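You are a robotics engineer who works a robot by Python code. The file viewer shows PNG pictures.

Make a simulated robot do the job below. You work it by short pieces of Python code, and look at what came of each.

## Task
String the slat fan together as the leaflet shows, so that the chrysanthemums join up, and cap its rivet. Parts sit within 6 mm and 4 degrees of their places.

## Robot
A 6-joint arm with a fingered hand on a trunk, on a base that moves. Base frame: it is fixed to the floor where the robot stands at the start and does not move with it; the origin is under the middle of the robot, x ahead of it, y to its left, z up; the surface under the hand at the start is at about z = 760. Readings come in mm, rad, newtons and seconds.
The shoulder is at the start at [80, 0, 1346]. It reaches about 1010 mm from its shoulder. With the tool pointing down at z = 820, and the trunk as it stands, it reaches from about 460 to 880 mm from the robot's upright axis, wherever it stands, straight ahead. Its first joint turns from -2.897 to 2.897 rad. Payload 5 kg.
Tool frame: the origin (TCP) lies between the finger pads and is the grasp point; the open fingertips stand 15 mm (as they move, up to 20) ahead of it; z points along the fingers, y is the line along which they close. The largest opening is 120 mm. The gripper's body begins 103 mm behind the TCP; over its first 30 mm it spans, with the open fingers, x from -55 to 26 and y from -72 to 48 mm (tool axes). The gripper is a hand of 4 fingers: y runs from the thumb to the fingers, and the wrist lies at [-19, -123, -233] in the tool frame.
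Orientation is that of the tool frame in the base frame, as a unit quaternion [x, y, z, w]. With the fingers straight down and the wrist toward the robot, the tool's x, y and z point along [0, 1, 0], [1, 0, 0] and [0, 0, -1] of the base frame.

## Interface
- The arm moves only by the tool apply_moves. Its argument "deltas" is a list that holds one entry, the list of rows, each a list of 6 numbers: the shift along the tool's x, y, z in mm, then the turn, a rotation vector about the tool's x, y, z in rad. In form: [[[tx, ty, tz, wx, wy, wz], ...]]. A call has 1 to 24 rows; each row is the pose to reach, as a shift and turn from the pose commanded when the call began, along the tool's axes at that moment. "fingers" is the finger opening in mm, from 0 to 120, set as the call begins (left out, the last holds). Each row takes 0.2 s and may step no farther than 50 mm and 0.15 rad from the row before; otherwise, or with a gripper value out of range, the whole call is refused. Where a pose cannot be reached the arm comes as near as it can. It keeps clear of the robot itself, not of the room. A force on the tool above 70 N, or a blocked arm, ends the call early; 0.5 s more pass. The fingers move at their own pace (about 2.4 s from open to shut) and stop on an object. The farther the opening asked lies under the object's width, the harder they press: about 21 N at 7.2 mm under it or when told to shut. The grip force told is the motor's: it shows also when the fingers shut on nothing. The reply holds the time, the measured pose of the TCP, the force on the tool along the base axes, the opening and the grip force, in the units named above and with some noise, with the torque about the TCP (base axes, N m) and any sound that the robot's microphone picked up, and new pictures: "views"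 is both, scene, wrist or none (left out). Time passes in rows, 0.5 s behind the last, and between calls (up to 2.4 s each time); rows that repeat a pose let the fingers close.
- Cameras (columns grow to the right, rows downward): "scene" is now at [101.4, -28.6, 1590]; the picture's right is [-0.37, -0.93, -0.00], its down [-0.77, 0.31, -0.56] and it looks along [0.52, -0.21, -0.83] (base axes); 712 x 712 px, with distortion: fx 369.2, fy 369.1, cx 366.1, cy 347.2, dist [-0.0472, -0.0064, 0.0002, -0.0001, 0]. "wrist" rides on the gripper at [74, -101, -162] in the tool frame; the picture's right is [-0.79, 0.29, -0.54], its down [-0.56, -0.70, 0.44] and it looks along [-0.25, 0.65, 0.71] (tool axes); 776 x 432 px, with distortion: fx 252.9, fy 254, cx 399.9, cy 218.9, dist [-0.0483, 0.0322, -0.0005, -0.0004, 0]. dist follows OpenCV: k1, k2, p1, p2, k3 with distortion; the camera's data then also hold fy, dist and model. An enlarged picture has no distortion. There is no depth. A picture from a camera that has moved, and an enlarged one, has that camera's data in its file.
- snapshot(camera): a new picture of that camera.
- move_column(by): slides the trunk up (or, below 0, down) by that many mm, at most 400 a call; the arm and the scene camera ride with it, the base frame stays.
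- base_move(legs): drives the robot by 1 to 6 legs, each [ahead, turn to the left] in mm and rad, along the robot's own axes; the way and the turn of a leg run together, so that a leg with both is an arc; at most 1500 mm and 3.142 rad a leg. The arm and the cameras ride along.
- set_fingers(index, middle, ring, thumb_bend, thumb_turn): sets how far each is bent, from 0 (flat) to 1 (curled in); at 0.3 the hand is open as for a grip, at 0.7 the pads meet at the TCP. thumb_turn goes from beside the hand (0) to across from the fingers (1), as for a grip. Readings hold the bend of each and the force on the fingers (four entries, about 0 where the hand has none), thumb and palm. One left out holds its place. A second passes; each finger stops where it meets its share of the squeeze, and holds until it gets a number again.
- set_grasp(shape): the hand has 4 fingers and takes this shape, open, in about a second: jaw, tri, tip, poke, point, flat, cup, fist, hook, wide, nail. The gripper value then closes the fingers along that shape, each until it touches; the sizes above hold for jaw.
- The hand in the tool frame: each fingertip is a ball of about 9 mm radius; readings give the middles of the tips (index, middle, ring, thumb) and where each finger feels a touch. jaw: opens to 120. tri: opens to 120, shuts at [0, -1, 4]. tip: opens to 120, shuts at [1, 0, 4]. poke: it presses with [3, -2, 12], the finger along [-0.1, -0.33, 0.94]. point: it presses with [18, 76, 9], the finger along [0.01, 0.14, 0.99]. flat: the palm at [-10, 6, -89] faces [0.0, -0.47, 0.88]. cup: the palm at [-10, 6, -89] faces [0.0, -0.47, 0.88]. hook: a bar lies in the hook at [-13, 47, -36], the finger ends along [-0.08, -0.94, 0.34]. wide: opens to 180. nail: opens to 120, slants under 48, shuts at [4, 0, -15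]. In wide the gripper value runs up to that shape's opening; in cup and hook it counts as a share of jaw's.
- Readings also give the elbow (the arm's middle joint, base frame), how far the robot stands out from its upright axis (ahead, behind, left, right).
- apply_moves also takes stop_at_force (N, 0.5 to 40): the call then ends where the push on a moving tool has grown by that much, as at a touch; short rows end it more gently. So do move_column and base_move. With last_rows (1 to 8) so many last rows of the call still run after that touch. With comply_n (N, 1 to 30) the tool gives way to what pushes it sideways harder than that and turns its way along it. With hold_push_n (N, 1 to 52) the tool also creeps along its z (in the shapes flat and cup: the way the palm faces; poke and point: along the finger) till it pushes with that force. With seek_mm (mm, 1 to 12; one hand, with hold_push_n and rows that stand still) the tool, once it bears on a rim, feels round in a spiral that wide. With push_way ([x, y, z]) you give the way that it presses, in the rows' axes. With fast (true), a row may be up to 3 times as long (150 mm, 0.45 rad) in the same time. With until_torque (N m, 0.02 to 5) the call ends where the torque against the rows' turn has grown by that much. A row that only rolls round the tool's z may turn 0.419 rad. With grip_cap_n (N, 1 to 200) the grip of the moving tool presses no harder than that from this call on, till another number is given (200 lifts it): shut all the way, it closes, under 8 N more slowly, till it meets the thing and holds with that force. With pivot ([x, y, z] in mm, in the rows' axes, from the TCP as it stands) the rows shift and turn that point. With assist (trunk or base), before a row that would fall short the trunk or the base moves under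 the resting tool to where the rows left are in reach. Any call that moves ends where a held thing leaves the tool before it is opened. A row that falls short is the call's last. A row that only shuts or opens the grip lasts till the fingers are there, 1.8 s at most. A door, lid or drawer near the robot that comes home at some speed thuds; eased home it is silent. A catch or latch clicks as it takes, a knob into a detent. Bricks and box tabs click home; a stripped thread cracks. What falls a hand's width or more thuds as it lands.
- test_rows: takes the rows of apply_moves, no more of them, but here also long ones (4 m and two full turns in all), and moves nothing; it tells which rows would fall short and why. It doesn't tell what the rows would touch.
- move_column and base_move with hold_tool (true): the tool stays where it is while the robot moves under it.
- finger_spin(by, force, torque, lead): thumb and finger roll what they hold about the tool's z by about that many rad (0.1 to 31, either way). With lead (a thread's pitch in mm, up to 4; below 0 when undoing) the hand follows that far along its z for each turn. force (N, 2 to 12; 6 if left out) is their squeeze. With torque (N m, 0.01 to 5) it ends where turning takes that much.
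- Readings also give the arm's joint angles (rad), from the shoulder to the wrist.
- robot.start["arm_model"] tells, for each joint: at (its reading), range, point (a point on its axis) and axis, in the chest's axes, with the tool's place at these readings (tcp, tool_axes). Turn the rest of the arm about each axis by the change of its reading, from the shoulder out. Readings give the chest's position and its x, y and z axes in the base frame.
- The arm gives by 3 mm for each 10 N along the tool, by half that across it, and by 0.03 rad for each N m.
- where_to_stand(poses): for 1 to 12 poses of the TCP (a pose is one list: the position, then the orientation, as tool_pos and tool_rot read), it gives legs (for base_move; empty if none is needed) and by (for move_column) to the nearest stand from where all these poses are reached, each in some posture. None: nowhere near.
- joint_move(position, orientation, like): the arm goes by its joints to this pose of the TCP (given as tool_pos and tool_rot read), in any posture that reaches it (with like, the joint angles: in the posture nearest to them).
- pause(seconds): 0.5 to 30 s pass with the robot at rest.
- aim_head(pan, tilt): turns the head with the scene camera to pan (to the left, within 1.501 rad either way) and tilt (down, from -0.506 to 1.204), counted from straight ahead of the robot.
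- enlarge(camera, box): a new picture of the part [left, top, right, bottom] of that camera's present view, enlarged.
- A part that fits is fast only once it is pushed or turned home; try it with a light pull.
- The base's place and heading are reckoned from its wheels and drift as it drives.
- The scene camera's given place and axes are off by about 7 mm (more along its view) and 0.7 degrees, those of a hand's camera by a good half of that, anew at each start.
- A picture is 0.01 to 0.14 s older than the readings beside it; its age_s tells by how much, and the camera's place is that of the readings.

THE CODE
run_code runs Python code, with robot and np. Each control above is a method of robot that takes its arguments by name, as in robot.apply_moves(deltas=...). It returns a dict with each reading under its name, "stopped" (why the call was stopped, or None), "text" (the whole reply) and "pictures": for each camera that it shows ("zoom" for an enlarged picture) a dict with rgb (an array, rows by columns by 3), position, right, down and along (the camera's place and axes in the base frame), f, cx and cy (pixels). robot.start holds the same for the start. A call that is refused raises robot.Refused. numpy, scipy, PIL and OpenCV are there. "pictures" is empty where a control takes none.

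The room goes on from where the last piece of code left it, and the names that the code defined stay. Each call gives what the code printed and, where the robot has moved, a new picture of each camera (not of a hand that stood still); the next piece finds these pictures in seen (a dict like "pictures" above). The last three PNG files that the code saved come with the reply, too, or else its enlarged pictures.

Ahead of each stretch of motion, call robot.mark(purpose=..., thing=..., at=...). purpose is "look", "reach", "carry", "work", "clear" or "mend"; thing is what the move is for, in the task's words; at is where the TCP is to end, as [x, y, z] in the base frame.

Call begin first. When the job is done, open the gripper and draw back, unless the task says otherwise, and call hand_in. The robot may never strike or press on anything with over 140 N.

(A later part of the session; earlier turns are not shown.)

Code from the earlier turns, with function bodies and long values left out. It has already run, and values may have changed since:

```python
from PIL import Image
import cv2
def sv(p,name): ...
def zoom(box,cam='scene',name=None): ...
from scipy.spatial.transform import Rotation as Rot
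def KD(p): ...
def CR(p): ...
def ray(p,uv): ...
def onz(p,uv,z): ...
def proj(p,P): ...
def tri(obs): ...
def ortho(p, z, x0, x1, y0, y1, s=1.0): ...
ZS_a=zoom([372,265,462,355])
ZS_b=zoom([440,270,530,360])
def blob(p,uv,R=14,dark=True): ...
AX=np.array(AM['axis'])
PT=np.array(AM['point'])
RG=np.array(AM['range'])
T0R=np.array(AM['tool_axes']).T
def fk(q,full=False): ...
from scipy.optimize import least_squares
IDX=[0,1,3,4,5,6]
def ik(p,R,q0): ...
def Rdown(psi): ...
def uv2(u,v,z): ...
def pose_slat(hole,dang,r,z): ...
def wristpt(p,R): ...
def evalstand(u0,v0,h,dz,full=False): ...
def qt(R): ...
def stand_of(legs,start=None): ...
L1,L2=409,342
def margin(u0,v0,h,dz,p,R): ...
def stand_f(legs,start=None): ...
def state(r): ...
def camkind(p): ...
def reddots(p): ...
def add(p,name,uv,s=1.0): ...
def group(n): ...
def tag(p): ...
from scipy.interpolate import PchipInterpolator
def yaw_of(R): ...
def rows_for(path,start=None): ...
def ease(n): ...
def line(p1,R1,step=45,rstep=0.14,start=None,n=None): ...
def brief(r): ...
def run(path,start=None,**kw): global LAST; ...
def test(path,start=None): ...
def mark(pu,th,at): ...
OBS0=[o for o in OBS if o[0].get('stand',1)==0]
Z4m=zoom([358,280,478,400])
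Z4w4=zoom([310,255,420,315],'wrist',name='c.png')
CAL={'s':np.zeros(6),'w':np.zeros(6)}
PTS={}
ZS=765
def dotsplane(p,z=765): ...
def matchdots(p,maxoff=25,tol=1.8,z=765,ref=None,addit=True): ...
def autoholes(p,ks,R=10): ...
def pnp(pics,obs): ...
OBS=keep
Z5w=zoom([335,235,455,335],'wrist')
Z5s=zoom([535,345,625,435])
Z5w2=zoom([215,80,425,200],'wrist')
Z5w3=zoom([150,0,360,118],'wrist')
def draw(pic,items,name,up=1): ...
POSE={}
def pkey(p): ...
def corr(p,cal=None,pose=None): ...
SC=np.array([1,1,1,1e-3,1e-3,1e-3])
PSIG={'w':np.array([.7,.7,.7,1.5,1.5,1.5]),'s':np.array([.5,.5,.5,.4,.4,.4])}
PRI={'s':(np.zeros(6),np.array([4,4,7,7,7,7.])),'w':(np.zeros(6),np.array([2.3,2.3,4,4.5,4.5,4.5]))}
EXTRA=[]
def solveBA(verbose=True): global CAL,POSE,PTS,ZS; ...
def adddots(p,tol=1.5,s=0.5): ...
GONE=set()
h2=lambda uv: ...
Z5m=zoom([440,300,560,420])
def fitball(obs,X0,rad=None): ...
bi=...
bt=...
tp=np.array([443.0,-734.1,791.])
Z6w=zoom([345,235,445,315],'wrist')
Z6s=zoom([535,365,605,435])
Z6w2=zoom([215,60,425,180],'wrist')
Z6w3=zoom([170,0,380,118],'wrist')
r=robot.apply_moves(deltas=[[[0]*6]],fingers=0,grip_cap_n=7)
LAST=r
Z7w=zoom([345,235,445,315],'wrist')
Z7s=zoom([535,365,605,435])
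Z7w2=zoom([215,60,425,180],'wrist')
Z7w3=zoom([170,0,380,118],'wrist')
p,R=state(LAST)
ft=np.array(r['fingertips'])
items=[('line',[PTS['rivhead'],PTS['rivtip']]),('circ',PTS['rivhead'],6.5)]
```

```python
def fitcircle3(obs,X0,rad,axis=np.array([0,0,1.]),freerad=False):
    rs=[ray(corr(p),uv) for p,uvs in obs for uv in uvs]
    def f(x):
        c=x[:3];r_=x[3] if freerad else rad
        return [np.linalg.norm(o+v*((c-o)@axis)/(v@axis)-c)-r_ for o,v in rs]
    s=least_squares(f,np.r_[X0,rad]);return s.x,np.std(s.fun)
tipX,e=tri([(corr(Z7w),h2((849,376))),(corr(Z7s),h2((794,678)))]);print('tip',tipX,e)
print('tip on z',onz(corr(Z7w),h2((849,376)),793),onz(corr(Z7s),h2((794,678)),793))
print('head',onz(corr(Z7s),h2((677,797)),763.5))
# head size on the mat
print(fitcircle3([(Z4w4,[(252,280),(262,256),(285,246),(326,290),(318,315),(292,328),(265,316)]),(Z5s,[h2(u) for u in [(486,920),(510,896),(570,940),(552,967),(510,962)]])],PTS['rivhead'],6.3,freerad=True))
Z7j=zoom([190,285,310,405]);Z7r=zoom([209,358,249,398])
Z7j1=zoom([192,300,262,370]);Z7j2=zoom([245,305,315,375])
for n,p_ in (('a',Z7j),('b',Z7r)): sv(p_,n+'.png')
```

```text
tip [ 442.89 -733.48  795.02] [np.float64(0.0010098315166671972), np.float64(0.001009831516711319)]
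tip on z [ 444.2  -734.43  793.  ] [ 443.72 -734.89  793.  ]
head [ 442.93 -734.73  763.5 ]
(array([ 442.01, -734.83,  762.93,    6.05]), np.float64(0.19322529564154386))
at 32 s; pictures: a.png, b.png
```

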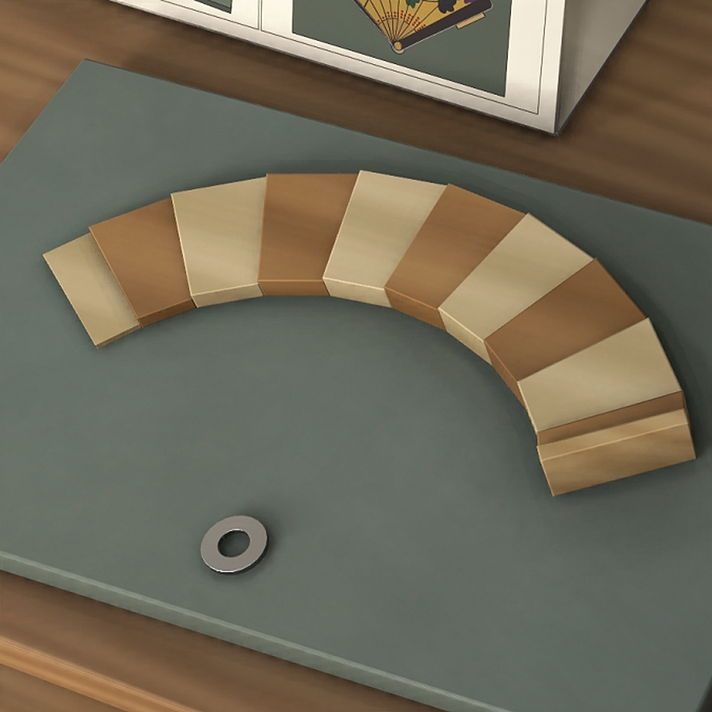

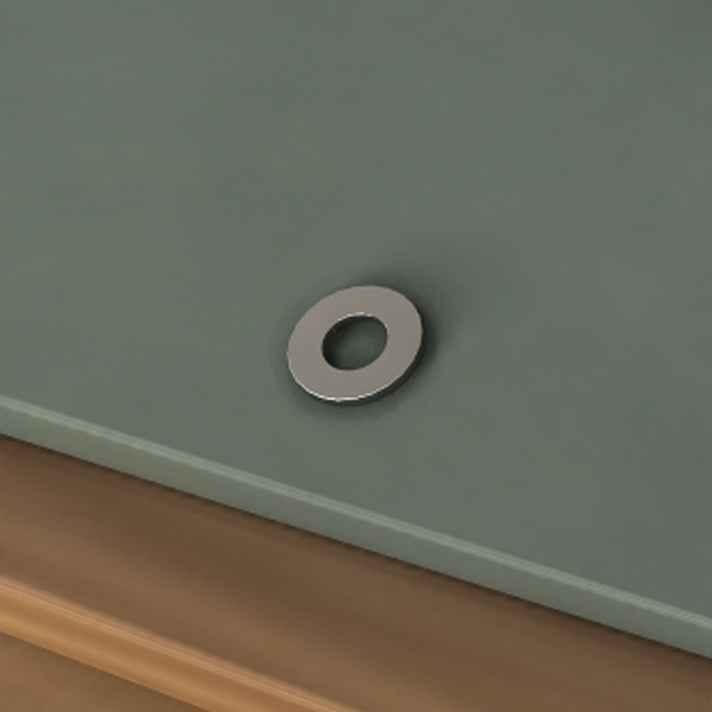

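```python
for n,uv in {'o0':(42.5,255),'i0':(96,345),'o1':(88.5,228),'o2':(171.5,193),'i2':(192,295),'o3':(266,174),'i3':(258,281),'o4':(359.5,170.5),'i4':(323,278),'o5':(448,184),'i5':(384,288),'o6':(528,213.5),'i6':(438.5,310),'o7':(595,258.5),'i7':(483.5,341.5),'o8':(648,318.5),'i8':(517,382),'sto':(688,423),'sti':(541,460),'sbi':(553,495.5),'sbo':(696,458),'ring':(233.7,543.3),'bA':(86,59)}.items(): add(Z7j,n,uv,1.0)
add(Z7r,'ring',(355,342.5),1.0)
sd=solveBA()
for n in PTS:
    if n in sd and n[0] in 'oisrb': print(n,PTS[n],sd[n])
zr=PTS['ring'][2]
print('ring inner',fitcircle3([(Z7r,[(322,348),(330,328),(348,316),(368,314),(384,323),(388,337),(378,359),(350,371),(330,365)])],PTS['ring'],6.5,freerad=True))
for nm,uvs in (('in',[(322,348),(330,328),(348,316),(368,314),(384,323),(388,337),(378,359),(350,371),(330,365)]),('out',[(287,358),(300,320),(340,291),(372,285),(410,300),(422,328),(405,372),(370,395),(337,401),(300,386)])):
    P=np.array([onz(corr(Z7r),u,zr) for u in uvs]);print(nm,np.linalg.norm(P-PTS['ring'],axis=1))
# slat outline
o=ortho(corr(Z4m),ZS,520,860,-600,-280,2.5);Image.fromarray(o).save('a.png')
```

```text
s [ -1.11  -1.05 -11.05   3.57   4.86   3.46] [0.84 1.73 2.3  0.86 1.53 2.07]
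w [-0.66 -0.8   5.19 -1.05  2.74  2.32] [1.61 1.58 2.4  1.5  1.45 1.88]
zs 771.3002273194738 2.8933719799650874
s 2734 4 rms 0.46 gA [0.52 0.77] | s 2135 21 rms 0.08 d28 [ 0.18 -0.01] | w 905 17 rms 0.09 d23 [0.19 0.1 ] | w 914 11 rms 0.08 d19 [-0.24 -0.09] | w 905 17 rms 0.07 d24 [-0.2  -0.06] | w 914 11 rms 0.08 d21 [0.18 0.12] | s 2151 23 rms 0.23 o3 [0.54 0.48] | s 4375 1 rms 0.11 ring [0.01 0.16] | 
i3 [737.64  31.18 787.75] [7.72 3.9  9.92]
i4 [736.44   4.07 786.62] [7.62 3.56 9.83]
i5 [725.39 -22.65 789.36] [7.37 3.22 9.66]
i6 [708.54 -46.42 792.3 ] [7.06 2.92 9.51]
i7 [691.06 -64.98 790.28] [6.82 2.69 9.49]
i8 [664.94 -79.73 794.77] [6.43 2.5  9.34]
o3 [802.42  33.58 781.76] [ 8.6   4.02 10.07]
o4 [793.6   -9.26 787.88] [8.28 3.46 9.76]
o5 [779.72 -48.49 789.11] [7.97 3.   9.59]
o6 [757.89 -83.41 789.64] [7.59 2.61 9.47]
o7 [ 729.74 -111.67  788.8 ] [7.19 2.31 9.4 ]
o8 [ 690.87 -133.79  793.96] [6.63 2.05 9.22]
ring [613.74  35.14 778.09] [6.05 3.71 9.75]
rivhead [ 441.84 -734.49  763.59] [1.71 1.63 2.97]
rivtip [ 442.03 -734.71  793.03] [1.71 1.63 2.92]
sbi [622.85 -89.8  771.78] [6.05 2.37 9.79]
sbo [ 633.47 -148.32  771.65] [6.07 1.86 9.64]
sti [620.91 -90.51 802.36] [5.83 2.31 9.14]
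sto [ 637.83 -147.82  791.47] [5.99 1.85 9.22]
bA [899.89 128.61 766.11] [12.6   6.26 13.08]
i0 [729.65 105.49 765.72] [10.15  5.97 13.58]
i2 [740.08  61.58 779.83] [10.31  5.25 13.32]
o0 [775.18 130.06 774.86] [10.54  6.19 12.95]
o1 [785.98 110.78 777.11] [10.76  5.92 12.96]
o2 [791.81  72.16 787.9 ] [10.86  5.31 12.79]
ring inner (array([ 145.25, -223.14, 1523.15,    0.  ]), np.float64(8.720618884615875e-06))
in [6.31 6.51 6.58 6.59 6.5  6.32 6.41 6.37 6.3 ]
out [13.01 12.93 12.92 13.11 13.06 12.86 12.92 12.87 13.04 12.99]
at 32 s; pictures: a.png
```

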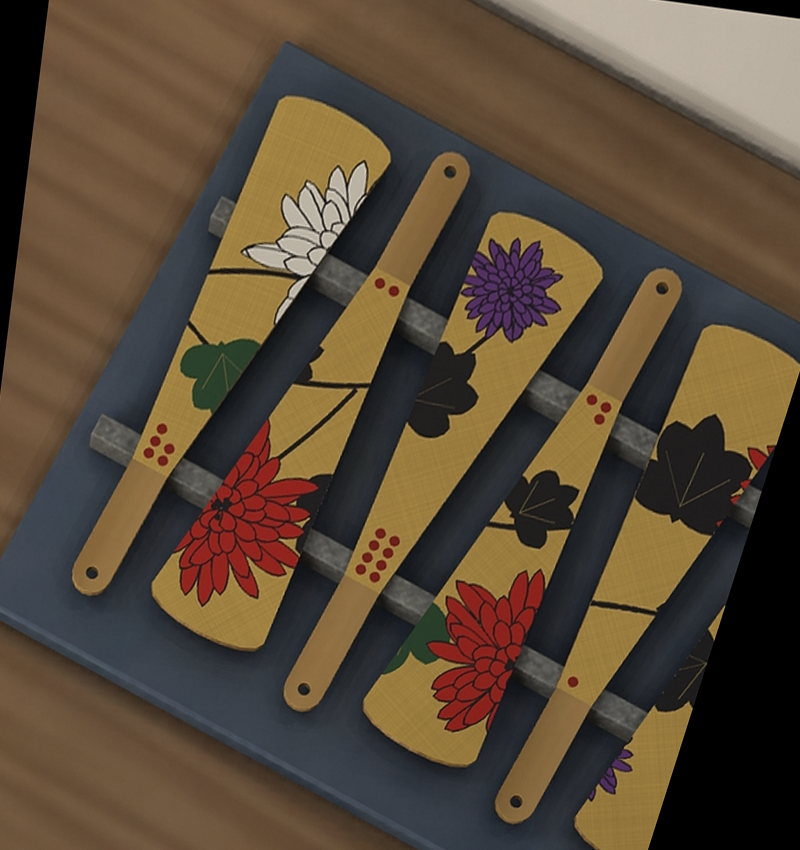

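```python
import inspect
PRIORW={}
def worldprior(p,sig):
    R=CR(p).T;W=np.zeros((6,6));W[:3,:3]=R;W[3:,3:]=R;PRIORW[pkey(p)]=W/np.array(sig)[:,None]
def solveBA(verbose=True):
    global CAL,PTS,ZS,POSE
    names=sorted({o[2] for o in OBS});cnt={n:set() for n in names}
    for o in OBS: cnt[o[2]].add(pkey(o[0]))
    names=[n for n in names if len(cnt[n])>1 or group(n)];ix={n:i for i,n in enumerate(names)}
    obs=[o for o in OBS if o[2] in ix]
    X=np.array([PTS[n] if n in PTS else onz(corr([o for o in obs if o[2]==n][-1][0]),[o for o in obs if o[2]==n][-1][1],778) for n in names])
    pics={}
    for o in obs: pics.setdefault(id(o[0]),[]).append(o)
    pk=[(l[0][0],np.array([ix[o[2]] for o in l]),np.array([o[1] for o in l]),np.array([o[3] for o in l])) for l in pics.values()]
    keys=list(dict.fromkeys(pkey(a[0]) for a in pk));kx={k:13+6*i for i,k in enumerate(keys)};n0=13+6*len(keys);N=n0+3*len(names)
    x=np.r_[CAL['s']/SC,CAL['w']/SC,ZS,np.concatenate([POSE.get(k,np.zeros(6))/SC for k in keys]),X.ravel()]
    def pr(p,c,Xs): return proj(corr(p,{camkind(p):c*SC},{}),Xs)
    for it in range(10):
        H=np.zeros((N,N));g=np.zeros(N);X=x[n0:].reshape(-1,3)
        def acc(J,idx,r):
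            H[np.ix_(idx,idx)]+=J.T@J;g[idx]+=J.T@r
        for p,ii,uv,sg in pk:
            c0=0 if camkind(p)=='s' else 6;k=kx[pkey(p)];c=x[c0:c0+6]+x[k:k+6]
            u=pr(p,c,X[ii]);e=(u-uv)/sg[:,None];w=1/np.sqrt(np.maximum(1,np.linalg.norm(e,axis=1)/2)) /sg if it>0 else 1/sg
            Jc=np.stack([(pr(p,c+np.eye(6)[j]*1e-2,X[ii])-u)/1e-2 for j in range(6)],2);Jx=np.stack([(pr(p,c,X[ii]+np.eye(3)[j]*1e-2)-u)/1e-2 for j in range(3)],2)
            for m,i in enumerate(ii): acc(np.c_[Jc[m],Jc[m],Jx[m]]*w[m],np.r_[c0:c0+6,k:k+6,n0+3*i:n0+3*i+3],(u-uv)[m]*w[m])
        for c0,kk in ((0,'s'),(6,'w')): acc(np.diag(1/PRI[kk][1]),np.r_[c0:c0+6],(x[c0:c0+6]-PRI[kk][0])/PRI[kk][1])
        for k in keys:
            W=PRIORW.get(k,np.diag(1/PSIG[k[0]]));acc(W,np.r_[kx[k]:kx[k]+6],W@x[kx[k]:kx[k]+6])
        for n,i in ix.items():
            if group(n): acc(np.array([[10.,-10]]),np.array([n0+3*i+2,12]),np.array([10*(X[i,2]-x[12])]))
        for terms,v,s_ in EXTRA:
            if all(t[0] in ix for t in terms):
                idx=np.array([n0+3*ix[t[0]]+t[1] for t in terms]);co=np.array([t[2] for t in terms],float)
                acc(co[None]/s_,idx,np.array([(co@x[idx]-v)/s_]))
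        dx=-np.linalg.solve(H+1e-6*np.eye(N),g);x=x+dx
        if np.abs(dx).max()<0.01 and it>0: break
    CAL={'s':x[:6]*SC,'w':x[6:12]*SC};ZS=x[12];X=x[n0:].reshape(-1,3);PTS.update({n:X[i] for n,i in ix.items()})
    for k in keys: POSE[k]=x[kx[k]:kx[k]+6]*SC
    sd=np.sqrt(np.diag(np.linalg.inv(H+1e-6*np.eye(N))))
    if verbose:
        print('s',x[:6],sd[:6]);print('w',x[6:12],sd[6:12]);print('zs',ZS,sd[12])
        for k in keys[-4:]: print(k[0],np.array(k[1:4]),x[kx[k]:kx[k]+6])
        for p,ii,uv,sg in pk[-6:]:
            e=proj(corr(p),X[ii])-uv;j=np.abs(e).max(1).argmax()
            print(camkind(p),int(p['f']),len(ii),'rms %.2f'%np.sqrt((e**2).mean()),names[ii[j]],e[j],end=' | ')
        print()
    return dict(zip(names,sd[n0:].reshape(-1,3)))
worldprior(ZS_a,[20,20,.5,.4,.4,20])
OBS+=[(o[0],o[1],o[2],2.5 if o[2][0]=='h' else o[3]) for o in OBS0 if camkind(o[0])=='s']
sd=solveBA(0);print(adddots(ZS_a),adddots(ZS_b))
EXTRA=[([('o%d'%k,2,1),('i%d'%k,2,-1)],0,0.1) for k in range(9)]+[([('sto',2,1),('sti',2,-1)],0,.1),([('sbo',2,1),('sbi',2,-1)],0,.1),([('bA',2,1),('sbi',2,-1)],0,.3)]
sd=solveBA()
ring=PTS['ring']
for n in sorted(PTS):
    if n in sd and n[0] in 'oisrb':
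        d=PTS[n]-ring;print(n,PTS[n],sd[n],'r %.1f ang %.2f'%(np.hypot(d[0],d[1]),np.degrees(np.arctan2(d[1],d[0]))))
```

```text
(19, 19, array([-0.17, -0.01, -0.  ])) (20, 20, array([ 0.19,  0.07, -0.  ]))
s [ -1.05  -0.88 -11.27   3.89   4.68   3.46] [0.81 1.68 2.3  0.76 1.5  2.06]
w [-0.59 -0.8   5.3  -0.92  2.88  2.47] [1.61 1.58 2.38 1.5  1.43 1.87]
zs 771.2048731623448 2.880366494041317
w [ 339.  -661.2  952.4] [-0.2  -0.09  0.44 -0.1  -0.72 -0.34]
w [ 339.2 -661.1  952.5] [-0.03 -0.13  0.29 -0.05 -0.78 -0.36]
s [ 150.4 -225.1 1513.3] [-0.15 -0.08 -0.    0.02 -0.09 -0.12]
s [ 101.4  -28.6 1590. ] [ 2.11 -0.59  0.8  -0.09  5.69  8.6 ]
s 2151 23 rms 0.35 i2 [-0.19  0.92] | s 4375 1 rms 0.09 ring [-0.01  0.13] | s 2905 23 rms 0.22 h2 [ 0.45 -0.12] | s 2860 24 rms 0.22 h1 [-0.09 -0.81] | s 2870 15 rms 0.63 i2 [-0.63 -2.22] | s 2908 11 rms 0.53 sbi [-1.14 -0.63] | 
bA [892.8  125.66 773.48] [2.81 2.38 3.21] r 292.8 ang 17.93
i0 [721.38 100.94 776.8 ] [2.36 2.02 3.37] r 125.5 ang 31.41
i2 [738.17  60.95 781.81] [2.41 1.98 3.38] r 126.5 ang 11.59
i3 [740.47  32.6  784.15] [2.32 1.94 3.27] r 126.2 ang -1.33
i4 [736.48   4.21 786.75] [2.29 1.89 3.27] r 126.2 ang -14.37
i5 [726.21 -22.27 788.57] [2.19 1.82 3.2 ] r 126.0 ang -27.31
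i6 [710.24 -45.94 790.48] [2.08 1.75 3.15] r 125.9 ang -40.33
i7 [689.74 -65.39 792.36] [2.12 1.7  3.26] r 126.0 ang -53.21
i8 [664.69 -79.74 795.29] [2.03 1.63 3.25] r 125.8 ang -66.37
o0 [773.58 129.36 776.8 ] [2.55 2.17 3.37] r 184.9 ang 30.50
o1 [783.46 109.63 780.18] [2.9  2.22 3.74] r 184.7 ang 23.65
o2 [797.01  74.71 781.81] [2.61 2.12 3.38] r 186.9 ang 12.10
o3 [800.46  32.93 784.15] [2.51 2.06 3.27] r 186.2 ang -0.80
o4 [794.8   -8.77 786.75] [2.48 1.99 3.27] r 185.9 ang -13.79
o5 [780.38 -48.21 788.57] [2.34 1.9  3.2 ] r 186.0 ang -26.75
o6 [757.26 -83.3  790.48] [2.21 1.81 3.15] r 185.9 ang -39.73
o7 [ 727.04 -112.1   792.36] [2.22 1.73 3.26] r 185.8 ang -52.62
o8 [ 690.09 -133.85  795.28] [2.09 1.64 3.25] r 185.6 ang -65.89
ring [614.27  35.53 777.34] [2.03 1.73 3.44] r 0.0 ang 0.00
rivhead [ 442.01 -734.61  763.49] [1.7  1.62 2.96] r 789.2 ang -102.61
rivtip [ 442.19 -734.82  792.95] [1.7  1.62 2.92] r 789.3 ang -102.59
sbi [621.73 -90.13 773.51] [1.83 1.53 3.21] r 125.9 ang -86.60
sbo [ 632.35 -148.48  773.51] [1.84 1.5  3.21] r 184.9 ang -84.39
sti [621.31 -90.39 801.91] [1.89 1.53 3.23] r 126.1 ang -86.80
sto [ 631.13 -148.91  801.91] [1.9  1.5  3.23] r 185.2 ang -84.78
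at 32 s; pictures: none, as the robot has not moved
```

```python
from scipy.interpolate import CubicSpline
def margins(p,R,chest=None):
    c=np.array(LAST['chest position']) if chest is None else chest
    sh=c+80*np.array(LAST['chest axes'][0]);w=wristpt(p,R);d=w-sh;D=np.linalg.norm(d);hz=np.hypot(d[0],d[1])
    if D>=750: return np.array([751-D,0,0])
    e=np.arctan2(d[2],hz)+np.arccos((L2**2+D*D-L1**2)/(2*L2*D))
    f=np.array([d[0]/hz*np.cos(e),d[1]/hz*np.cos(e),np.sin(e)])
    return np.array([751-D,2.007-np.arccos(f@(R@(T0R.T@AX[6]))),(w-L2*f)[2]])
def curve(way,Rend=None,step=47,rstep=0.145,start=None,a0=8.,a1=6.,acc=16.):
    """way: list of (x,y,z,yaw); smooth path from the present pose; speeds per row ramp up and down"""
    p0,R0=state(LAST) if start is None else start
    y0=yaw_of(R0);W=np.array([list(p0)+[y0]]+[list(w) for w in way],float)
    W[0,3]+=360*round((W[1,3]-y0)/360)
    k=step/np.degrees(rstep);seg=np.maximum(np.linalg.norm(np.diff(W[:,:3],axis=0),axis=1),np.abs(np.diff(W[:,3]))*k)
    s=np.r_[0,np.cumsum(seg**0.7)];f=PchipInterpolator(s,W) if len(W)>2 else (lambda t:W[0]+np.outer(t/s[-1],W[1]-W[0]))
    Q=f(np.linspace(0,s[-1],1500));ds=np.maximum(np.linalg.norm(np.diff(Q[:,:3],axis=0),axis=1),np.abs(np.diff(Q[:,3]))*k);S=np.r_[0,np.cumsum(ds)]
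    n=1
    while True:
        i=np.arange(n);v=np.minimum(step,np.minimum(a0+acc*i,a1+acc*(n-1-i)))
        if v.sum()>=S[-1]: break
        n+=1
    ss=np.cumsum(v)/v.sum()*S[-1]
    e0=Rot.from_matrix(Rdown(y0).T@R0).as_rotvec();e1=np.zeros(3) if Rend is None else Rot.from_matrix(Rdown(W[-1,3]).T@Rend).as_rotvec()
    out=[]
    for x in ss:
        q=np.array([np.interp(x,S,Q[:,j]) for j in range(4)]);t=x/S[-1]
        out.append((q[:3],Rdown(q[3])@Rot.from_rotvec(e0*(1-t)+e1*t).as_matrix()))
    return out
def check(path,start=None):
    m=np.array([margins(*q) for q in path]);print(len(path),'rows; min margins',m.min(0),m.argmin(0))
    if len(path)<=24: print(robot.test_rows(deltas=[rows_for(path,start)])['text'].split('\n')[0:2])
p,R=state(LAST);q=corr(Z7w);Rc=CR(q).T
RIV_C={'tip':Rc.T@(np.array([443.6,-734.2,794])-q['position']),'head':Rc.T@(np.array([442.6,-734.6,763.8])-q['position'])}
path=curve([(444,-735,812,0),(490,-660,850,8),(625,-370,860,45),(630,-80,858,95),(614.3,35.5,855,110)])
check(path)
```

```text
22 rows; min margins [133.15   0.08 913.21] [21 16 11]
['would fall short: row 17, 18 (row 17: joint 5 at its end (1 is at the shoulder); short by 45.0 mm and 0.14 rad; another posture of the arm reaches the last pose; with assist the robot looks for a place from which the rows are in reach)', 'fingertips at the last pose, as now bent (base frame): [[608.0, 45.0, 852.0], [626.0, 35.0, 913.0], [648.0, 40.0, 923.0], [617.0, 28.0, 853.0]]']
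at 32 s; pictures: scene, wrist
```

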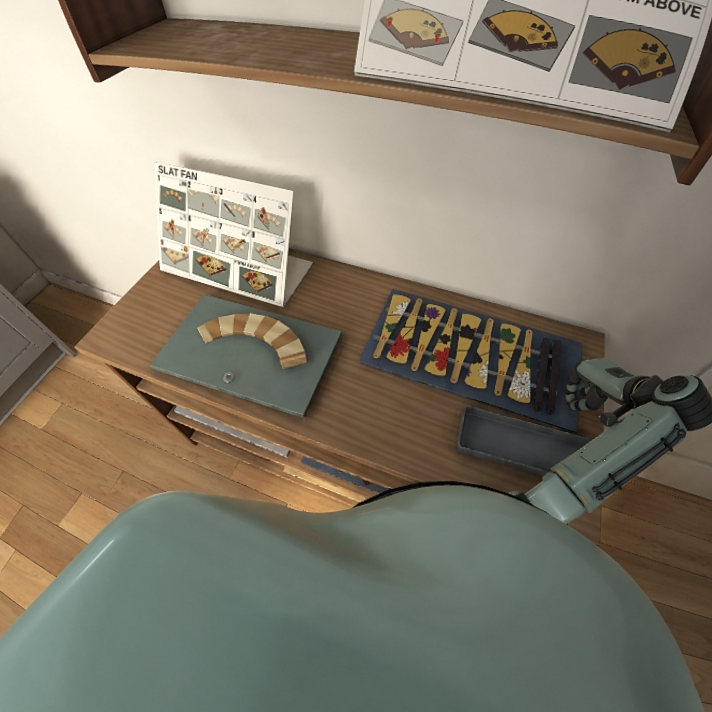

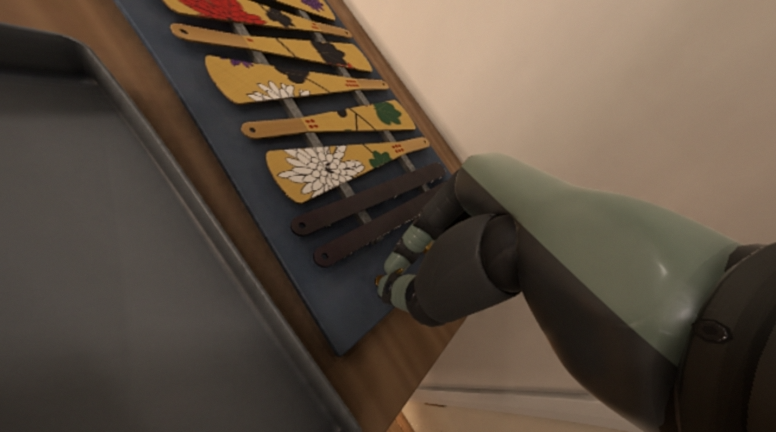

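```python
RGX=RG.copy()
def ikfree(p,R,q0,dz=0,chest=None,Rb=None):
    c=np.array(LAST['chest position'])+[0,0,dz] if chest is None else chest
    Rb=np.array(LAST['chest axes']).T if Rb is None else Rb
    pl=Rb.T@(p-c);Rl=Rb.T@R
    def f(x):
        q=np.zeros(7);q[IDX]=x;pp,RR=fk(q)
        return np.r_[(pp-pl)/300,Rot.from_matrix(RR@Rl.T).as_rotvec()]
    lo=np.array([-3,-1.2,0.2,-3.1,-2.9,-3.1]);hi=np.array([3,2.2,2.7,3.1,-0.1,3.1])
    s=least_squares(f,np.clip(np.array(q0)[IDX],lo+.01,hi-.01),bounds=(lo,hi),max_nfev=40)
    q=np.zeros(7);q[IDX]=s.x;pts=fk(q,True)[2]
    w=wristpt(pl,Rl)
    return q,np.array([751-np.linalg.norm(w-PT[1]),2.007+q[5],(Rb@pts[3]+c)[2]])
def check(path,start=None,dz=0,show=False):
    q=np.array(LAST['joint angles']);m=[]
    for p,R in path:
        q,mm=ikfree(p,R,q,dz);m.append(mm)
        if show: print(p,round(yaw_of(R)),q,mm)
    m=np.array(m);print(len(path),'rows; min margins',m.min(0),m.argmin(0))
    if len(path)<=24 and dz==0 and start is None: print(robot.test_rows(deltas=[rows_for(path,start)])['text'].split('\n')[0])
qq=np.array(LAST['joint angles']);print(ikfree(*state(LAST),qq),qq)
TH0=-25.1;ANG={k:TH0+(4.5-k)*13 for k in range(1,9)};ANG[0]=27.6;ANG[9]=-77.8
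def P_(hole,d,r,z): return pose_slat(np.array(hole,float),d,r,z)
JOB={}
for k in range(1,9):
    d=-28+(180 if k in (2,3,6,7) else 0);JOB['pick%d'%k]=(PTS['h%d'%k],d,110,765)
JOB['pickA']=(PTS['gA'],-28,95,765);JOB['pickB']=(PTS['gB'],-28,95,765)
for k in (0,1,2,3,5,7,9): JOB['place%d'%k]=(ring,ANG[k],95 if k in (0,9) else 110,772+2*k)
for dz in (40,0,-40):
    print('dz',dz)
    for n,(h,d,rr,z) in JOB.items():
        q0=np.array([0,0.8,0,1.2,-0.7 if d>90 else 0.7,-1.8,1.3 if d>90 else -1.3])
        print('  ',n,ikfree(*P_(h,d,rr,z),q0,dz)[1],ikfree(*P_(h,d,rr,max(z+40,815 if 'pl' in n else 0)),q0,dz)[1])
```

```text
(array([ 0.43,  0.47,  0.  ,  1.5 ,  0.6 , -1.67, -1.02]), array([149.98,   0.34, 925.07])) [ 0.43  0.47  0.    1.51  0.6  -1.68 -1.02]
dz 40
   pick1 [  44.92    0.28 1023.84] [  61.62    0.19 1023.18]
   pick2 [  51.92    0.14 1015.43] [  68.79    0.04 1015.72]
   pick3 [ 82.32   0.15 985.72] [ 99.98   0.07 988.38]
   pick4 [  16.28    0.3  1069.21] [  32.32    0.18 1060.16]
   pick5 [  53.52    0.44 1013.73] [  70.43    0.35 1014.19]
   pick6 [102.93   0.32 969.56] [121.17   0.23 973.  ]
   pick7 [ 99.74   0.22 971.91] [117.88   0.13 975.26]
   pick8 [  56.45    0.34 1010.52] [  73.44    0.25 1011.29]
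   pickA [   1.61    0.35 1117.74] [  17.33    0.17 1086.97]
   pickB [ -12.76    0.41 1142.52] [   2.66    0.27 1132.45]
   place0 [ -12.35    0.61 1145.86] [   3.75    0.45 1132.24]
   place1 [ -12.51    0.66 1146.88] [   2.78    0.53 1137.17]
   place2 [  14.99    0.59 1077.55] [  30.39    0.47 1068.56]
   place3 [  46.66    0.58 1027.7 ] [  62.65    0.49 1028.09]
   place5 [117.8    0.63 966.07] [135.38   0.54 970.72]
   place7 [188.61   0.67 929.59] [208.18   0.56 934.42]
   place9 [231.84   0.64 915.13] [252.79   0.53 919.31]
dz 0
   pick1 [ 61.62   0.19 983.18] [ 76.36   0.1  986.83]
   pick2 [ 68.79   0.04 975.72] [ 83.7   -0.04 979.9 ]
   pick3 [ 99.98   0.07 948.38] [115.61  -0.01 953.93]
   pick4 [  32.32    0.18 1020.16] [  46.45    0.09 1019.87]
   pick5 [ 70.43   0.35 974.19] [ 85.37   0.26 978.47]
   pick6 [121.17   0.23 933.  ] [137.35   0.15 938.98]
   pick7 [117.88   0.13 935.26] [133.97   0.05 941.19]
   pick8 [ 73.44   0.25 971.29] [ 88.44   0.17 975.75]
   pickA [  17.33    0.17 1046.97] [  31.16    0.06 1041.68]
   pickB [   2.66    0.27 1092.45] [  16.22    0.11 1069.72]
   place0 [   2.7     0.47 1096.03] [  16.79    0.31 1073.59]
   place1 [   2.43    0.53 1098.62] [  15.79    0.38 1075.84]
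   place2 [  30.39    0.47 1028.56] [  43.86    0.38 1028.64]
   place3 [ 62.65   0.49 988.09] [ 76.65   0.4  992.64]
   place5 [135.38   0.54 930.72] [150.8    0.45 937.82]
   place7 [208.18   0.56 894.42] [225.43   0.46 901.32]
   place9 [252.79   0.53 879.31] [271.31   0.42 885.45]
dz -40
   pick1 [ 76.36   0.1  946.83] [ 89.01   0.02 953.95]
   pick2 [ 83.7   -0.04 939.9 ] [ 96.49  -0.12 947.33]
   pick3 [115.61  -0.01 913.93] [129.06  -0.09 922.19]
   pick4 [ 46.45   0.09 979.87] [ 58.55   0.01 984.75]
   pick5 [ 85.37   0.26 938.47] [ 98.2    0.19 945.97]
   pick6 [137.35   0.15 898.98] [151.28   0.08 907.48]
   pick7 [133.97   0.05 901.19] [147.83  -0.02 909.66]
   pick8 [ 88.44   0.17 935.75] [101.33   0.09 943.36]
   pickA [  31.16    0.06 1001.68] [  43.01   -0.03 1004.18]
   pickB [  16.22    0.11 1029.72] [  27.81    0.01 1027.42]
   place0 [  15.88    0.32 1034.11] [  27.84    0.22 1032.5 ]
   place1 [  15.49    0.39 1036.02] [  26.83    0.29 1034.26]
   place2 [ 43.86   0.38 988.64] [ 55.28   0.3  994.01]
   place3 [ 76.65   0.4  952.64] [ 88.52   0.32 960.62]
   place5 [150.8    0.45 897.82] [163.9    0.36 907.42]
   place7 [225.43   0.46 861.32] [240.13   0.36 870.61]
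   place9 [271.31   0.42 845.45] [287.11   0.31 854.04]
at 32 s; pictures: none, as the robot has not moved
```

```python
path=curve([(444,-735,812,0),(495,-665,845,5),(645,-380,855,38),(660,-110,853,78),(614.3,35.5,850,108)])
check(path,show=True)
```

```text
[ 443.83 -735.43  798.54] 0 [ 0.43  0.48  0.    1.51  0.6  -1.69 -1.01] [153.19   0.32 926.39]
[ 447.31 -730.59  820.41] 0 [ 0.42  0.49  0.    1.56  0.6  -1.74 -0.98] [163.49   0.27 929.43]
[ 469.05 -701.81  836.41] 2 [ 0.36  0.48  0.    1.64  0.6  -1.78 -0.92] [181.39   0.23 926.22]
[ 495.38 -664.42  845.06] 5 [ 0.29  0.46  0.    1.7   0.6  -1.8  -0.88] [198.13   0.21 921.19]
[ 521.58 -625.97  848.12] 9 [ 0.21  0.44  0.    1.75  0.59 -1.81 -0.85] [209.28   0.2  917.04]
[ 548.04 -587.64  850.3 ] 13 [ 0.13  0.43  0.    1.77  0.59 -1.82 -0.84] [215.64   0.19 914.95]
[ 573.65 -548.71  851.96] 17 [ 0.04  0.42  0.    1.78  0.59 -1.82 -0.83] [218.56   0.19 914.29]
[ 597.58 -508.73  853.24] 22 [-0.04  0.43  0.    1.78  0.59 -1.82 -0.82] [218.93   0.18 914.66]
[ 618.81 -467.24  854.18] 27 [-0.13  0.43  0.    1.78  0.59 -1.83 -0.83] [217.72   0.18 915.61]
[ 635.67 -423.8   854.79] 32 [-0.21  0.43  0.    1.77  0.59 -1.83 -0.84] [216.42   0.18 916.47]
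[ 645.18 -378.24  855.  ] 38 [-0.29  0.43  0.    1.78  0.6  -1.84 -0.85] [217.66   0.17 916.  ]
[ 649.46 -331.82  854.9 ] 44 [-0.37  0.43  0.    1.79  0.61 -1.86 -0.87] [219.53   0.15 915.11]
[ 653.03 -285.33  854.67] 51 [-0.46  0.43  0.    1.78  0.62 -1.87 -0.89] [217.96   0.14 915.75]
[ 655.94 -238.79  854.33] 57 [-0.54  0.44  0.    1.76  0.63 -1.88 -0.91] [212.74   0.13 918.06]
[ 658.17 -192.22  853.9 ] 64 [-0.63  0.46  0.    1.72  0.64 -1.88 -0.95] [203.67   0.13 922.27]
[ 659.61 -145.62  853.41] 72 [-0.71  0.49  0.    1.67  0.66 -1.89 -1.  ] [190.61   0.12 928.7 ]
[659.71 -99.2  852.86] 80 [-0.79  0.53  0.    1.6   0.67 -1.89 -1.05] [173.73   0.12 937.65]
[652.91 -55.5  852.17] 88 [-0.87  0.56  0.    1.54  0.68 -1.9  -1.12] [159.49   0.1  945.67]
[639.33 -15.25 851.33] 96 [-0.95  0.59  0.    1.5   0.69 -1.92 -1.18] [148.86   0.08 951.9 ]
[625.37  14.79 850.58] 103 [-1.01  0.6   0.    1.46  0.7  -1.94 -1.24] [141.43   0.06 956.38]
[616.69  31.16 850.13] 107 [-1.04  0.61  0.    1.44  0.71 -1.96 -1.27] [137.14   0.05 959.04]
[614.3  35.5 850. ] 108 [-1.05  0.62  0.    1.44  0.71 -1.96 -1.28] [135.95   0.05 959.8 ]
22 rows; min margins [135.95   0.05 914.29] [21 21  6]
every row is in reach
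at 32 s; pictures: scene, wrist
```

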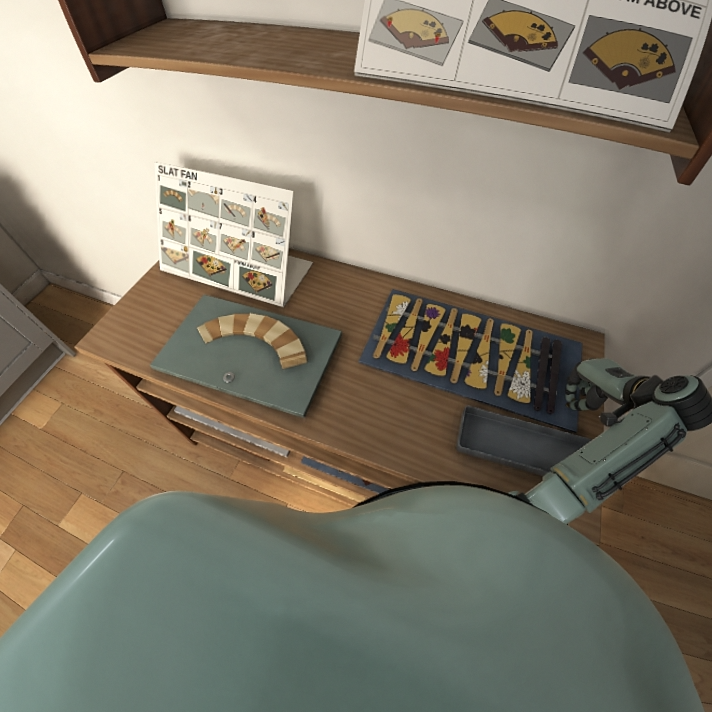

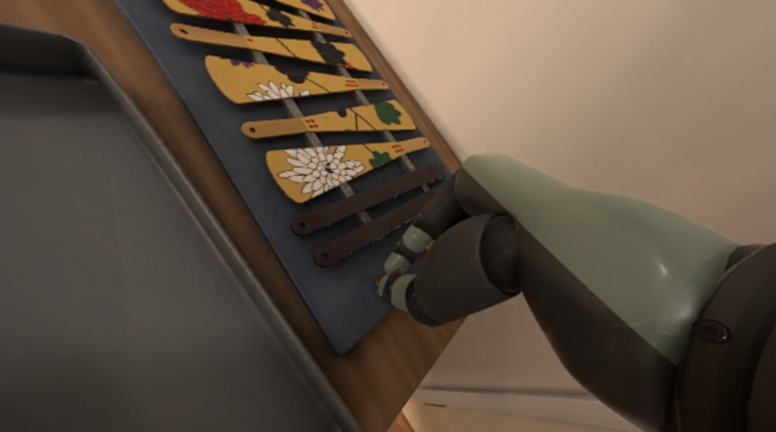

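```python
mark('carry','rivet',[614.3,35.5,850])
r=run(path);print(r['fingertips'],r['touch'] if 'touch' in r else None)
```

```text
{'time': 37.2, 'tool_pos': [615.2, 35.2, 851.4], 'wrist_force': [-0.1, 0.4, -0.7], 'wrist_torque': [-0.02, 0.01, 0.0], 'gripper_width': 2.8, 'gripper_force': 7.1, 'finger forces': [5.2, 0.0, 0.0, 0.1, 5.2, 0.0], 'joint angles': [-1.05, 0.62, 0.0, 1.43, 0.71, -1.96, -1.27]} yaw 108.19 z-axis [   -5.9    -0.9 -1000. ] chest z 1269.4 stopped None
['touch: [[0.5, 3.3, 4.4], -, -, [1.6, -0.6, 4.2]]', "joints allow a turn about the tool's z of: [2.618, 0.0]"]
[[3.1, 9.1, 5.5], [-11.6, -3.0, -69.9], [-32.6, -5.7, -78.1], [-0.5, -9.4, 2.3]] [[0.5, 3.3, 4.4], None, None, [1.6, -0.6, 4.2]]
at 37 s; pictures: scene, wrist
```

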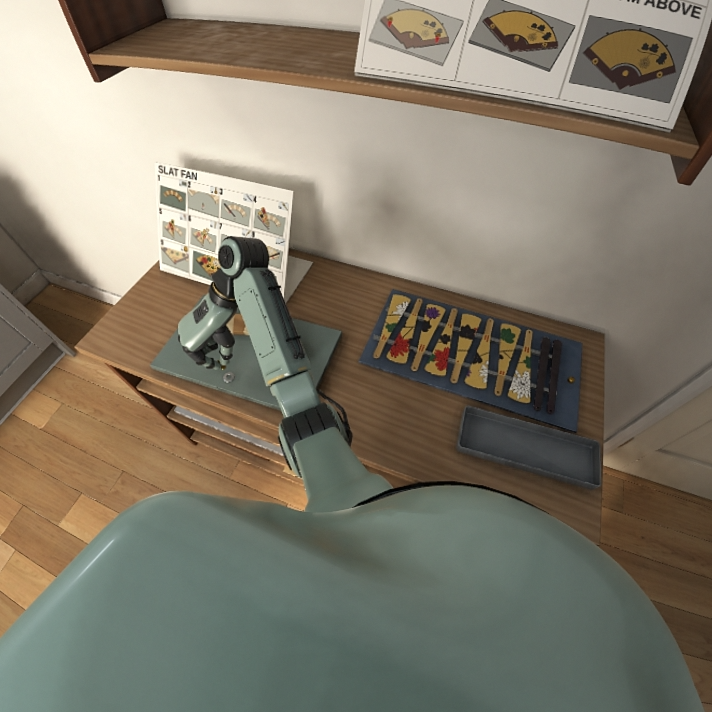

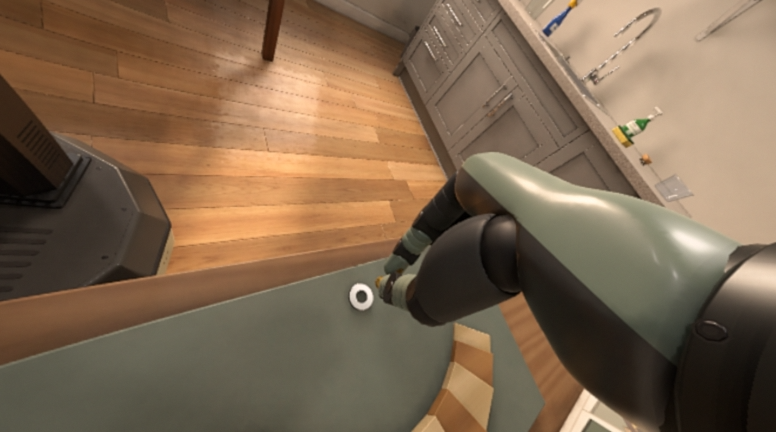

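```python
Z8w=zoom([335,250,435,320],'wrist');Z8s=zoom([195,338,255,398]);Z8wj=zoom([380,310,590,432],'wrist',name='c.png')
q=corr(Z8w);Rc=CR(q).T;tipP=q['position']+Rc@RIV_C['tip'];headP=q['position']+Rc@RIV_C['head'];print(tipP,headP)
items=[('line',[headP,tipP]),('circ',headP,6),('circ',PTS['ring'],6.4),('circ',PTS['ring'],13)]
draw(Z8w,items,'a.png',2);draw(Z8s,items,'b.png',2)
```

```text
[611.4   38.84 855.51] [612.02  37.92 825.31]
at 37 s; pictures: c.png, a.png, b.png
```

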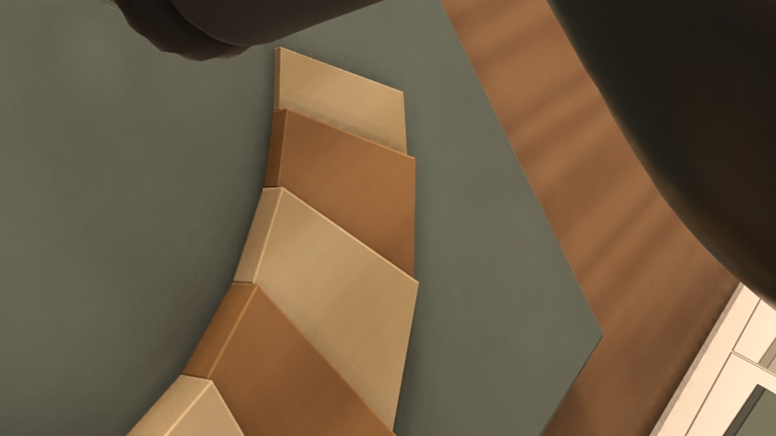

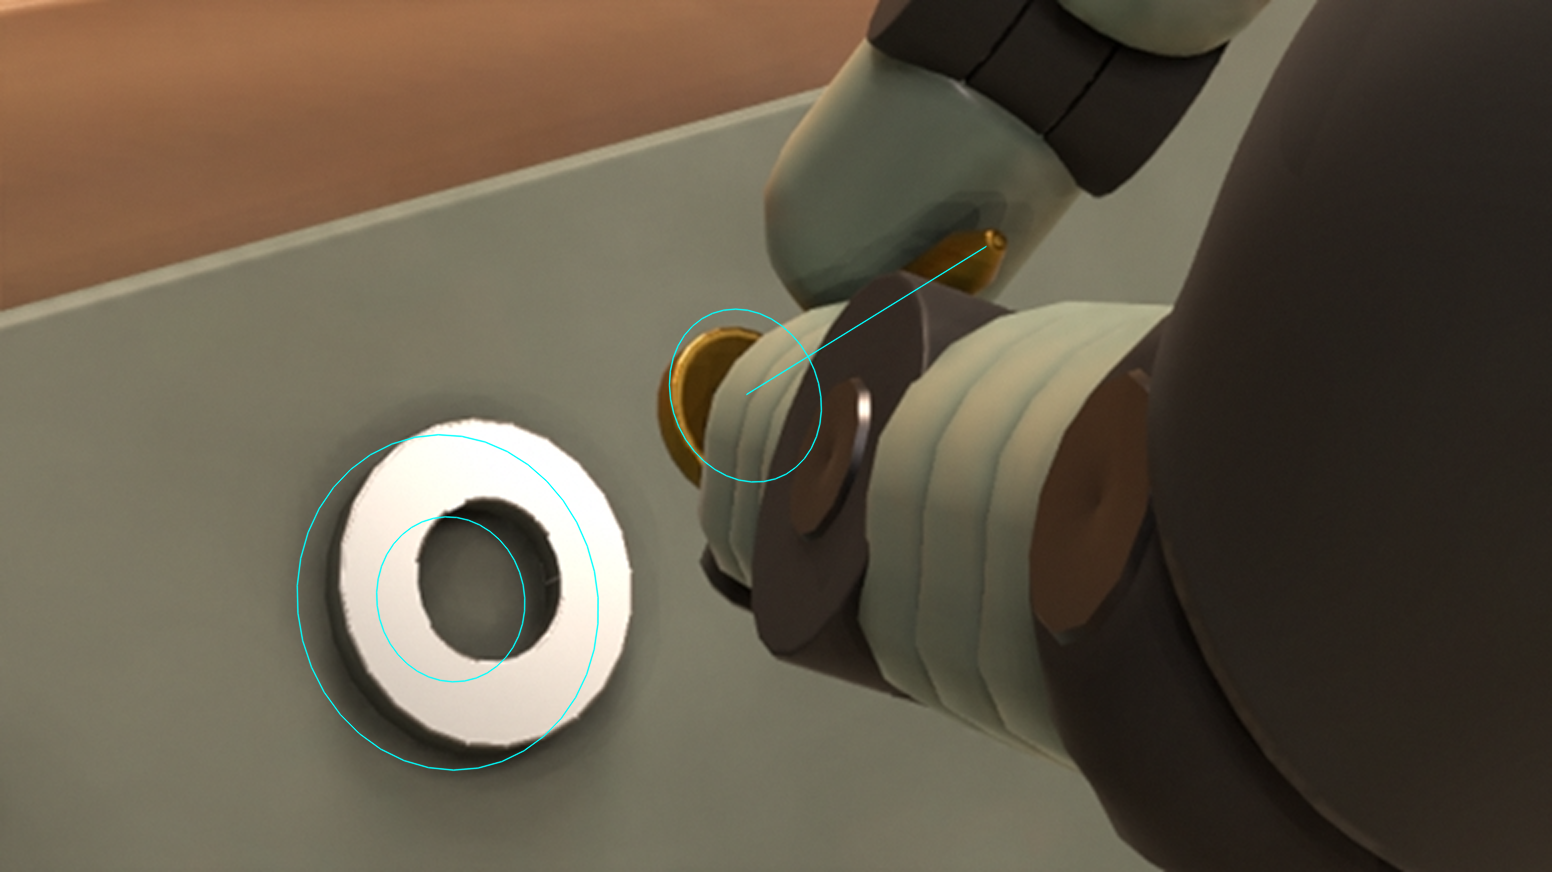

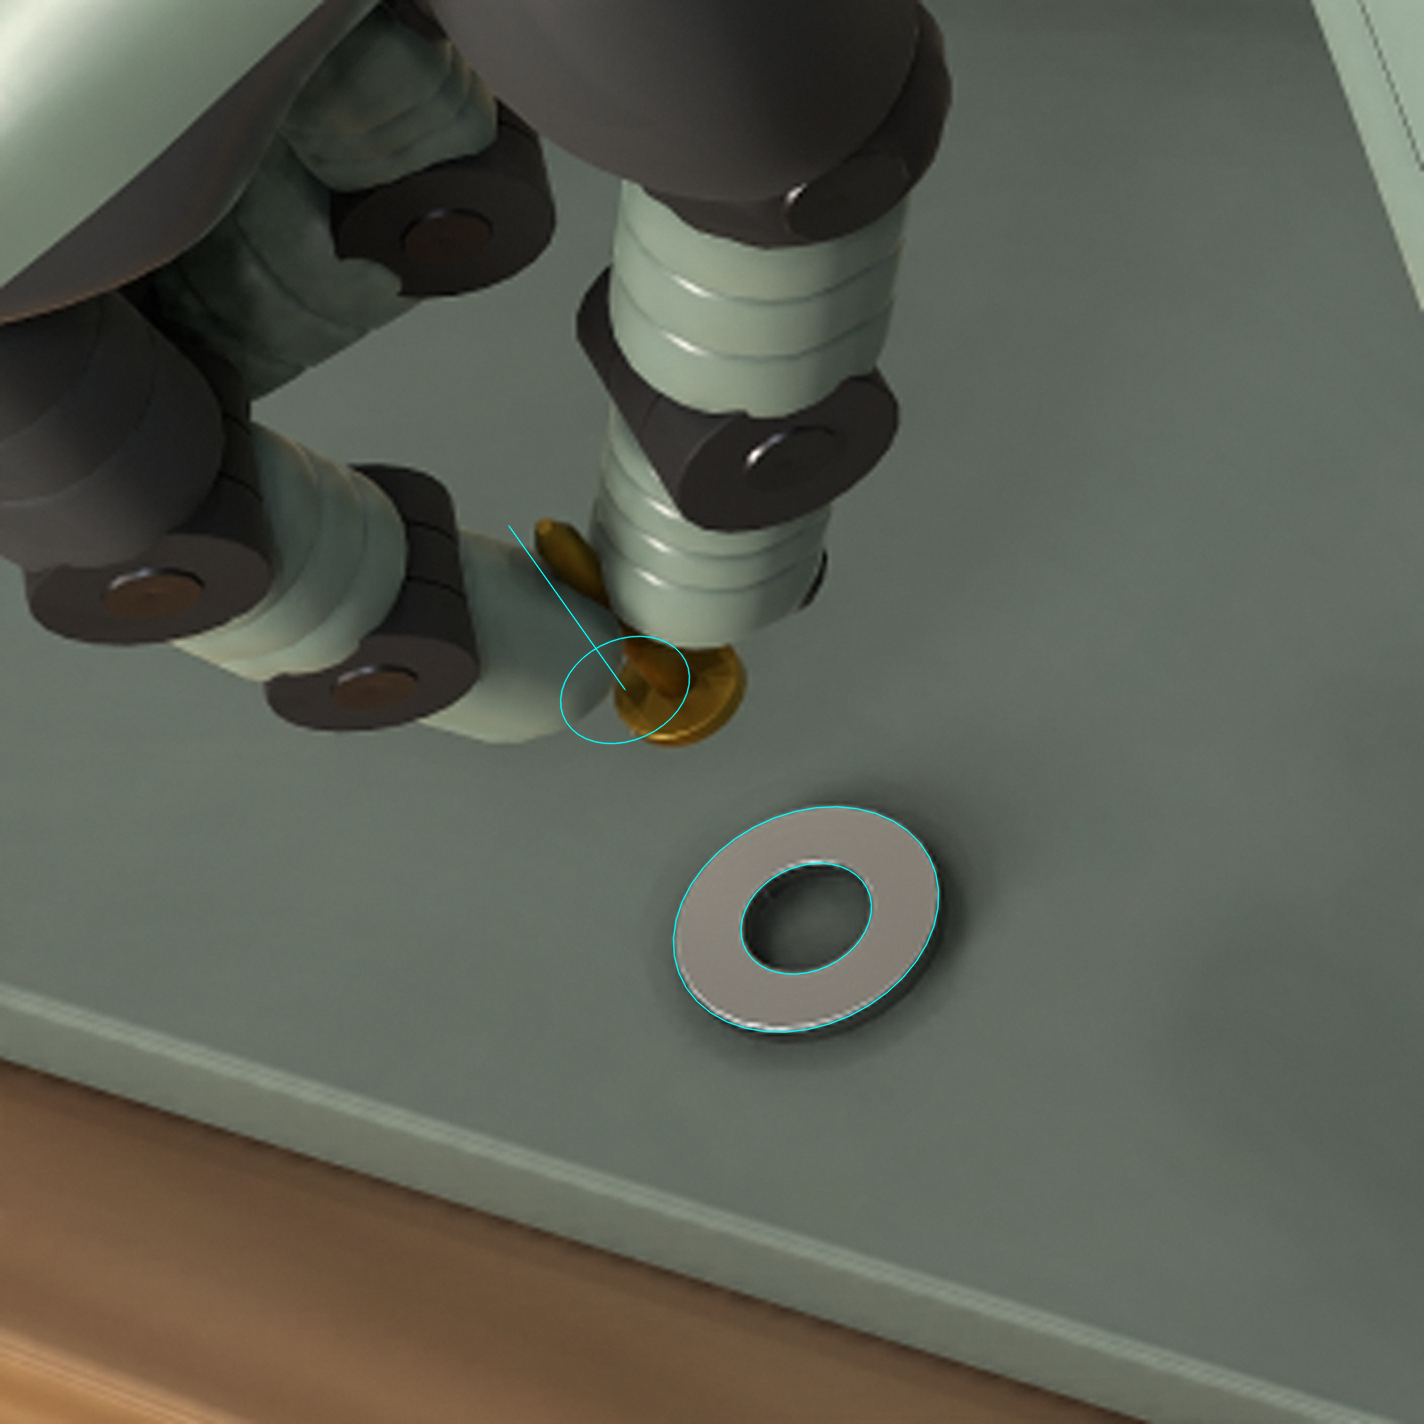

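```python
def ellipse_center(p,pts,z):
    P=np.array([onz(corr(p),u,z) for u in pts])[:,:2];A=np.c_[2*P,np.ones(len(P))];c=np.linalg.lstsq(A,(P**2).sum(1),rcond=None)[0]
    r_=np.sqrt(c[2]+c[0]**2+c[1]**2);return proj(corr(p),[c[0],c[1],z])[0],r_,np.std(np.linalg.norm(P-c[:2],axis=1))
g=Z8w['rgb'].astype(float).mean(2);m=(g>170).astype(np.uint8);m[:,325:]=0;m[:190]=0
cs,hi=cv2.findContours(m,cv2.RETR_CCOMP,cv2.CHAIN_APPROX_NONE);cs=sorted(cs,key=len)[-2:]
for c in cs: print(ellipse_center(Z8w,c[:,0,:].astype(float),777.3))
add(Z8w,'ring',ellipse_center(Z8w,cs[1][:,0,:].astype(float),777.3)[0],0.5)
for n,uv in {'i0':(281,47),'o0':(403.5,91.5),'i1':(287,108.5),'o1':(415,157.5),'i2':(283,186.5),'o2':(418.5,282),'i3':(257,283),'i4':(211,378),'bA':(603,336)}.items(): add(Z8wj,n,uv,1.0)
add(Z8s,'ring',h2((806.5,918)),0.7)
sd=solveBA();print(PTS['ring'],sd['ring'])
tipX,e=tri([(corr(Z8w),h2((996,240))),(corr(Z8s),h2((544,526)))]);print('tip',tipX,e)
hw_=[h2(u) for u in [(671,385),(680,350),(700,332),(725,327),(755,332),(678,425),(695,455)]]
hs_=[h2(u) for u in [(615,695),(622,720),(645,735),(675,738),(705,728),(730,708),(744,680),(735,652)]]
ax=np.array([0,0,1.])
for it in range(3):
    hd,e=fitcircle3([(Z8w,hw_),(Z8s,hs_)],tipX-[0,0,29.5],6.0,ax);ax=tipX-hd[:3];print(hd,e,np.linalg.norm(ax));ax/=np.linalg.norm(ax)
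print(ax,np.degrees(np.arccos(ax[2])))
p,R=state(LAST);print(R.T@(tipX-p),R.T@(hd[:3]-p))
items=[('line',[hd[:3],tipX]),('circ',hd[:3],6),('circ',PTS['ring'],6.4),('circ',PTS['ring'],13)]
draw(Z8s,items,'b.png',2)
```

```text
(array([244.48, 288.92]), np.float64(6.495646678250125), np.float64(0.09981542552782487))
(array([244.38, 288.51]), np.float64(12.624623640681968), np.float64(0.08420705637752779))
s [ -1.68  -0.23 -11.66   3.85   3.39   2.04] [0.7  1.61 2.28 0.75 1.33 1.92]
w [-2.01 -2.06  4.23 -0.01  2.01  1.33] [1.49 1.43 2.12 1.4  1.36 1.75]
zs 772.1622705139732 2.7500158474083936
s [ 150.4 -225.1 1513.3] [-0.23 -0.13  0.    0.06 -0.13 -0.12]
s [ 101.4  -28.6 1590. ] [ 2.58 -0.31  0.6  -0.09  5.73  8.61]
w [ 575.   -82.5 1014.3] [-0.6   0.37 -0.37 -0.4  -0.77  0.21]
s [ 150.6 -224.7 1513.3] [-0.07 -0.05 -0.02  0.02 -0.04  0.01]
s 2860 24 rms 0.22 h1 [-0.11 -0.82] | s 2870 15 rms 0.71 i2 [-0.77 -2.56] | s 2908 11 rms 0.58 sbi [-1.56 -0.46] | w 1558 1 rms 0.05 ring [ 0.06 -0.04] | w 882 8 rms 0.32 i4 [-0.07  0.67] | s 4275 1 rms 0.02 ring [-0.03 -0.02] | 
[613.16  37.39 777.43] [1.3 1.2 2.8]
tip [609.    37.05 856.86] [np.float64(0.1155418842066519), np.float64(0.11554188420660103)]
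[610.18  34.58 826.53   6.  ] 0.334660744306249 30.45278904050936
[610.02  34.38 826.83   6.  ] 0.2988218661179383 30.162661170926196
[610.01  34.37 826.82   6.  ] 0.3001352398891843 30.180560371303347
[-0.03  0.09  1.  ] 5.4392821803337315
[ 5.34  3.7  -5.43] [ 5.05  0.81 24.62]
at 37 s; pictures: b.png
```

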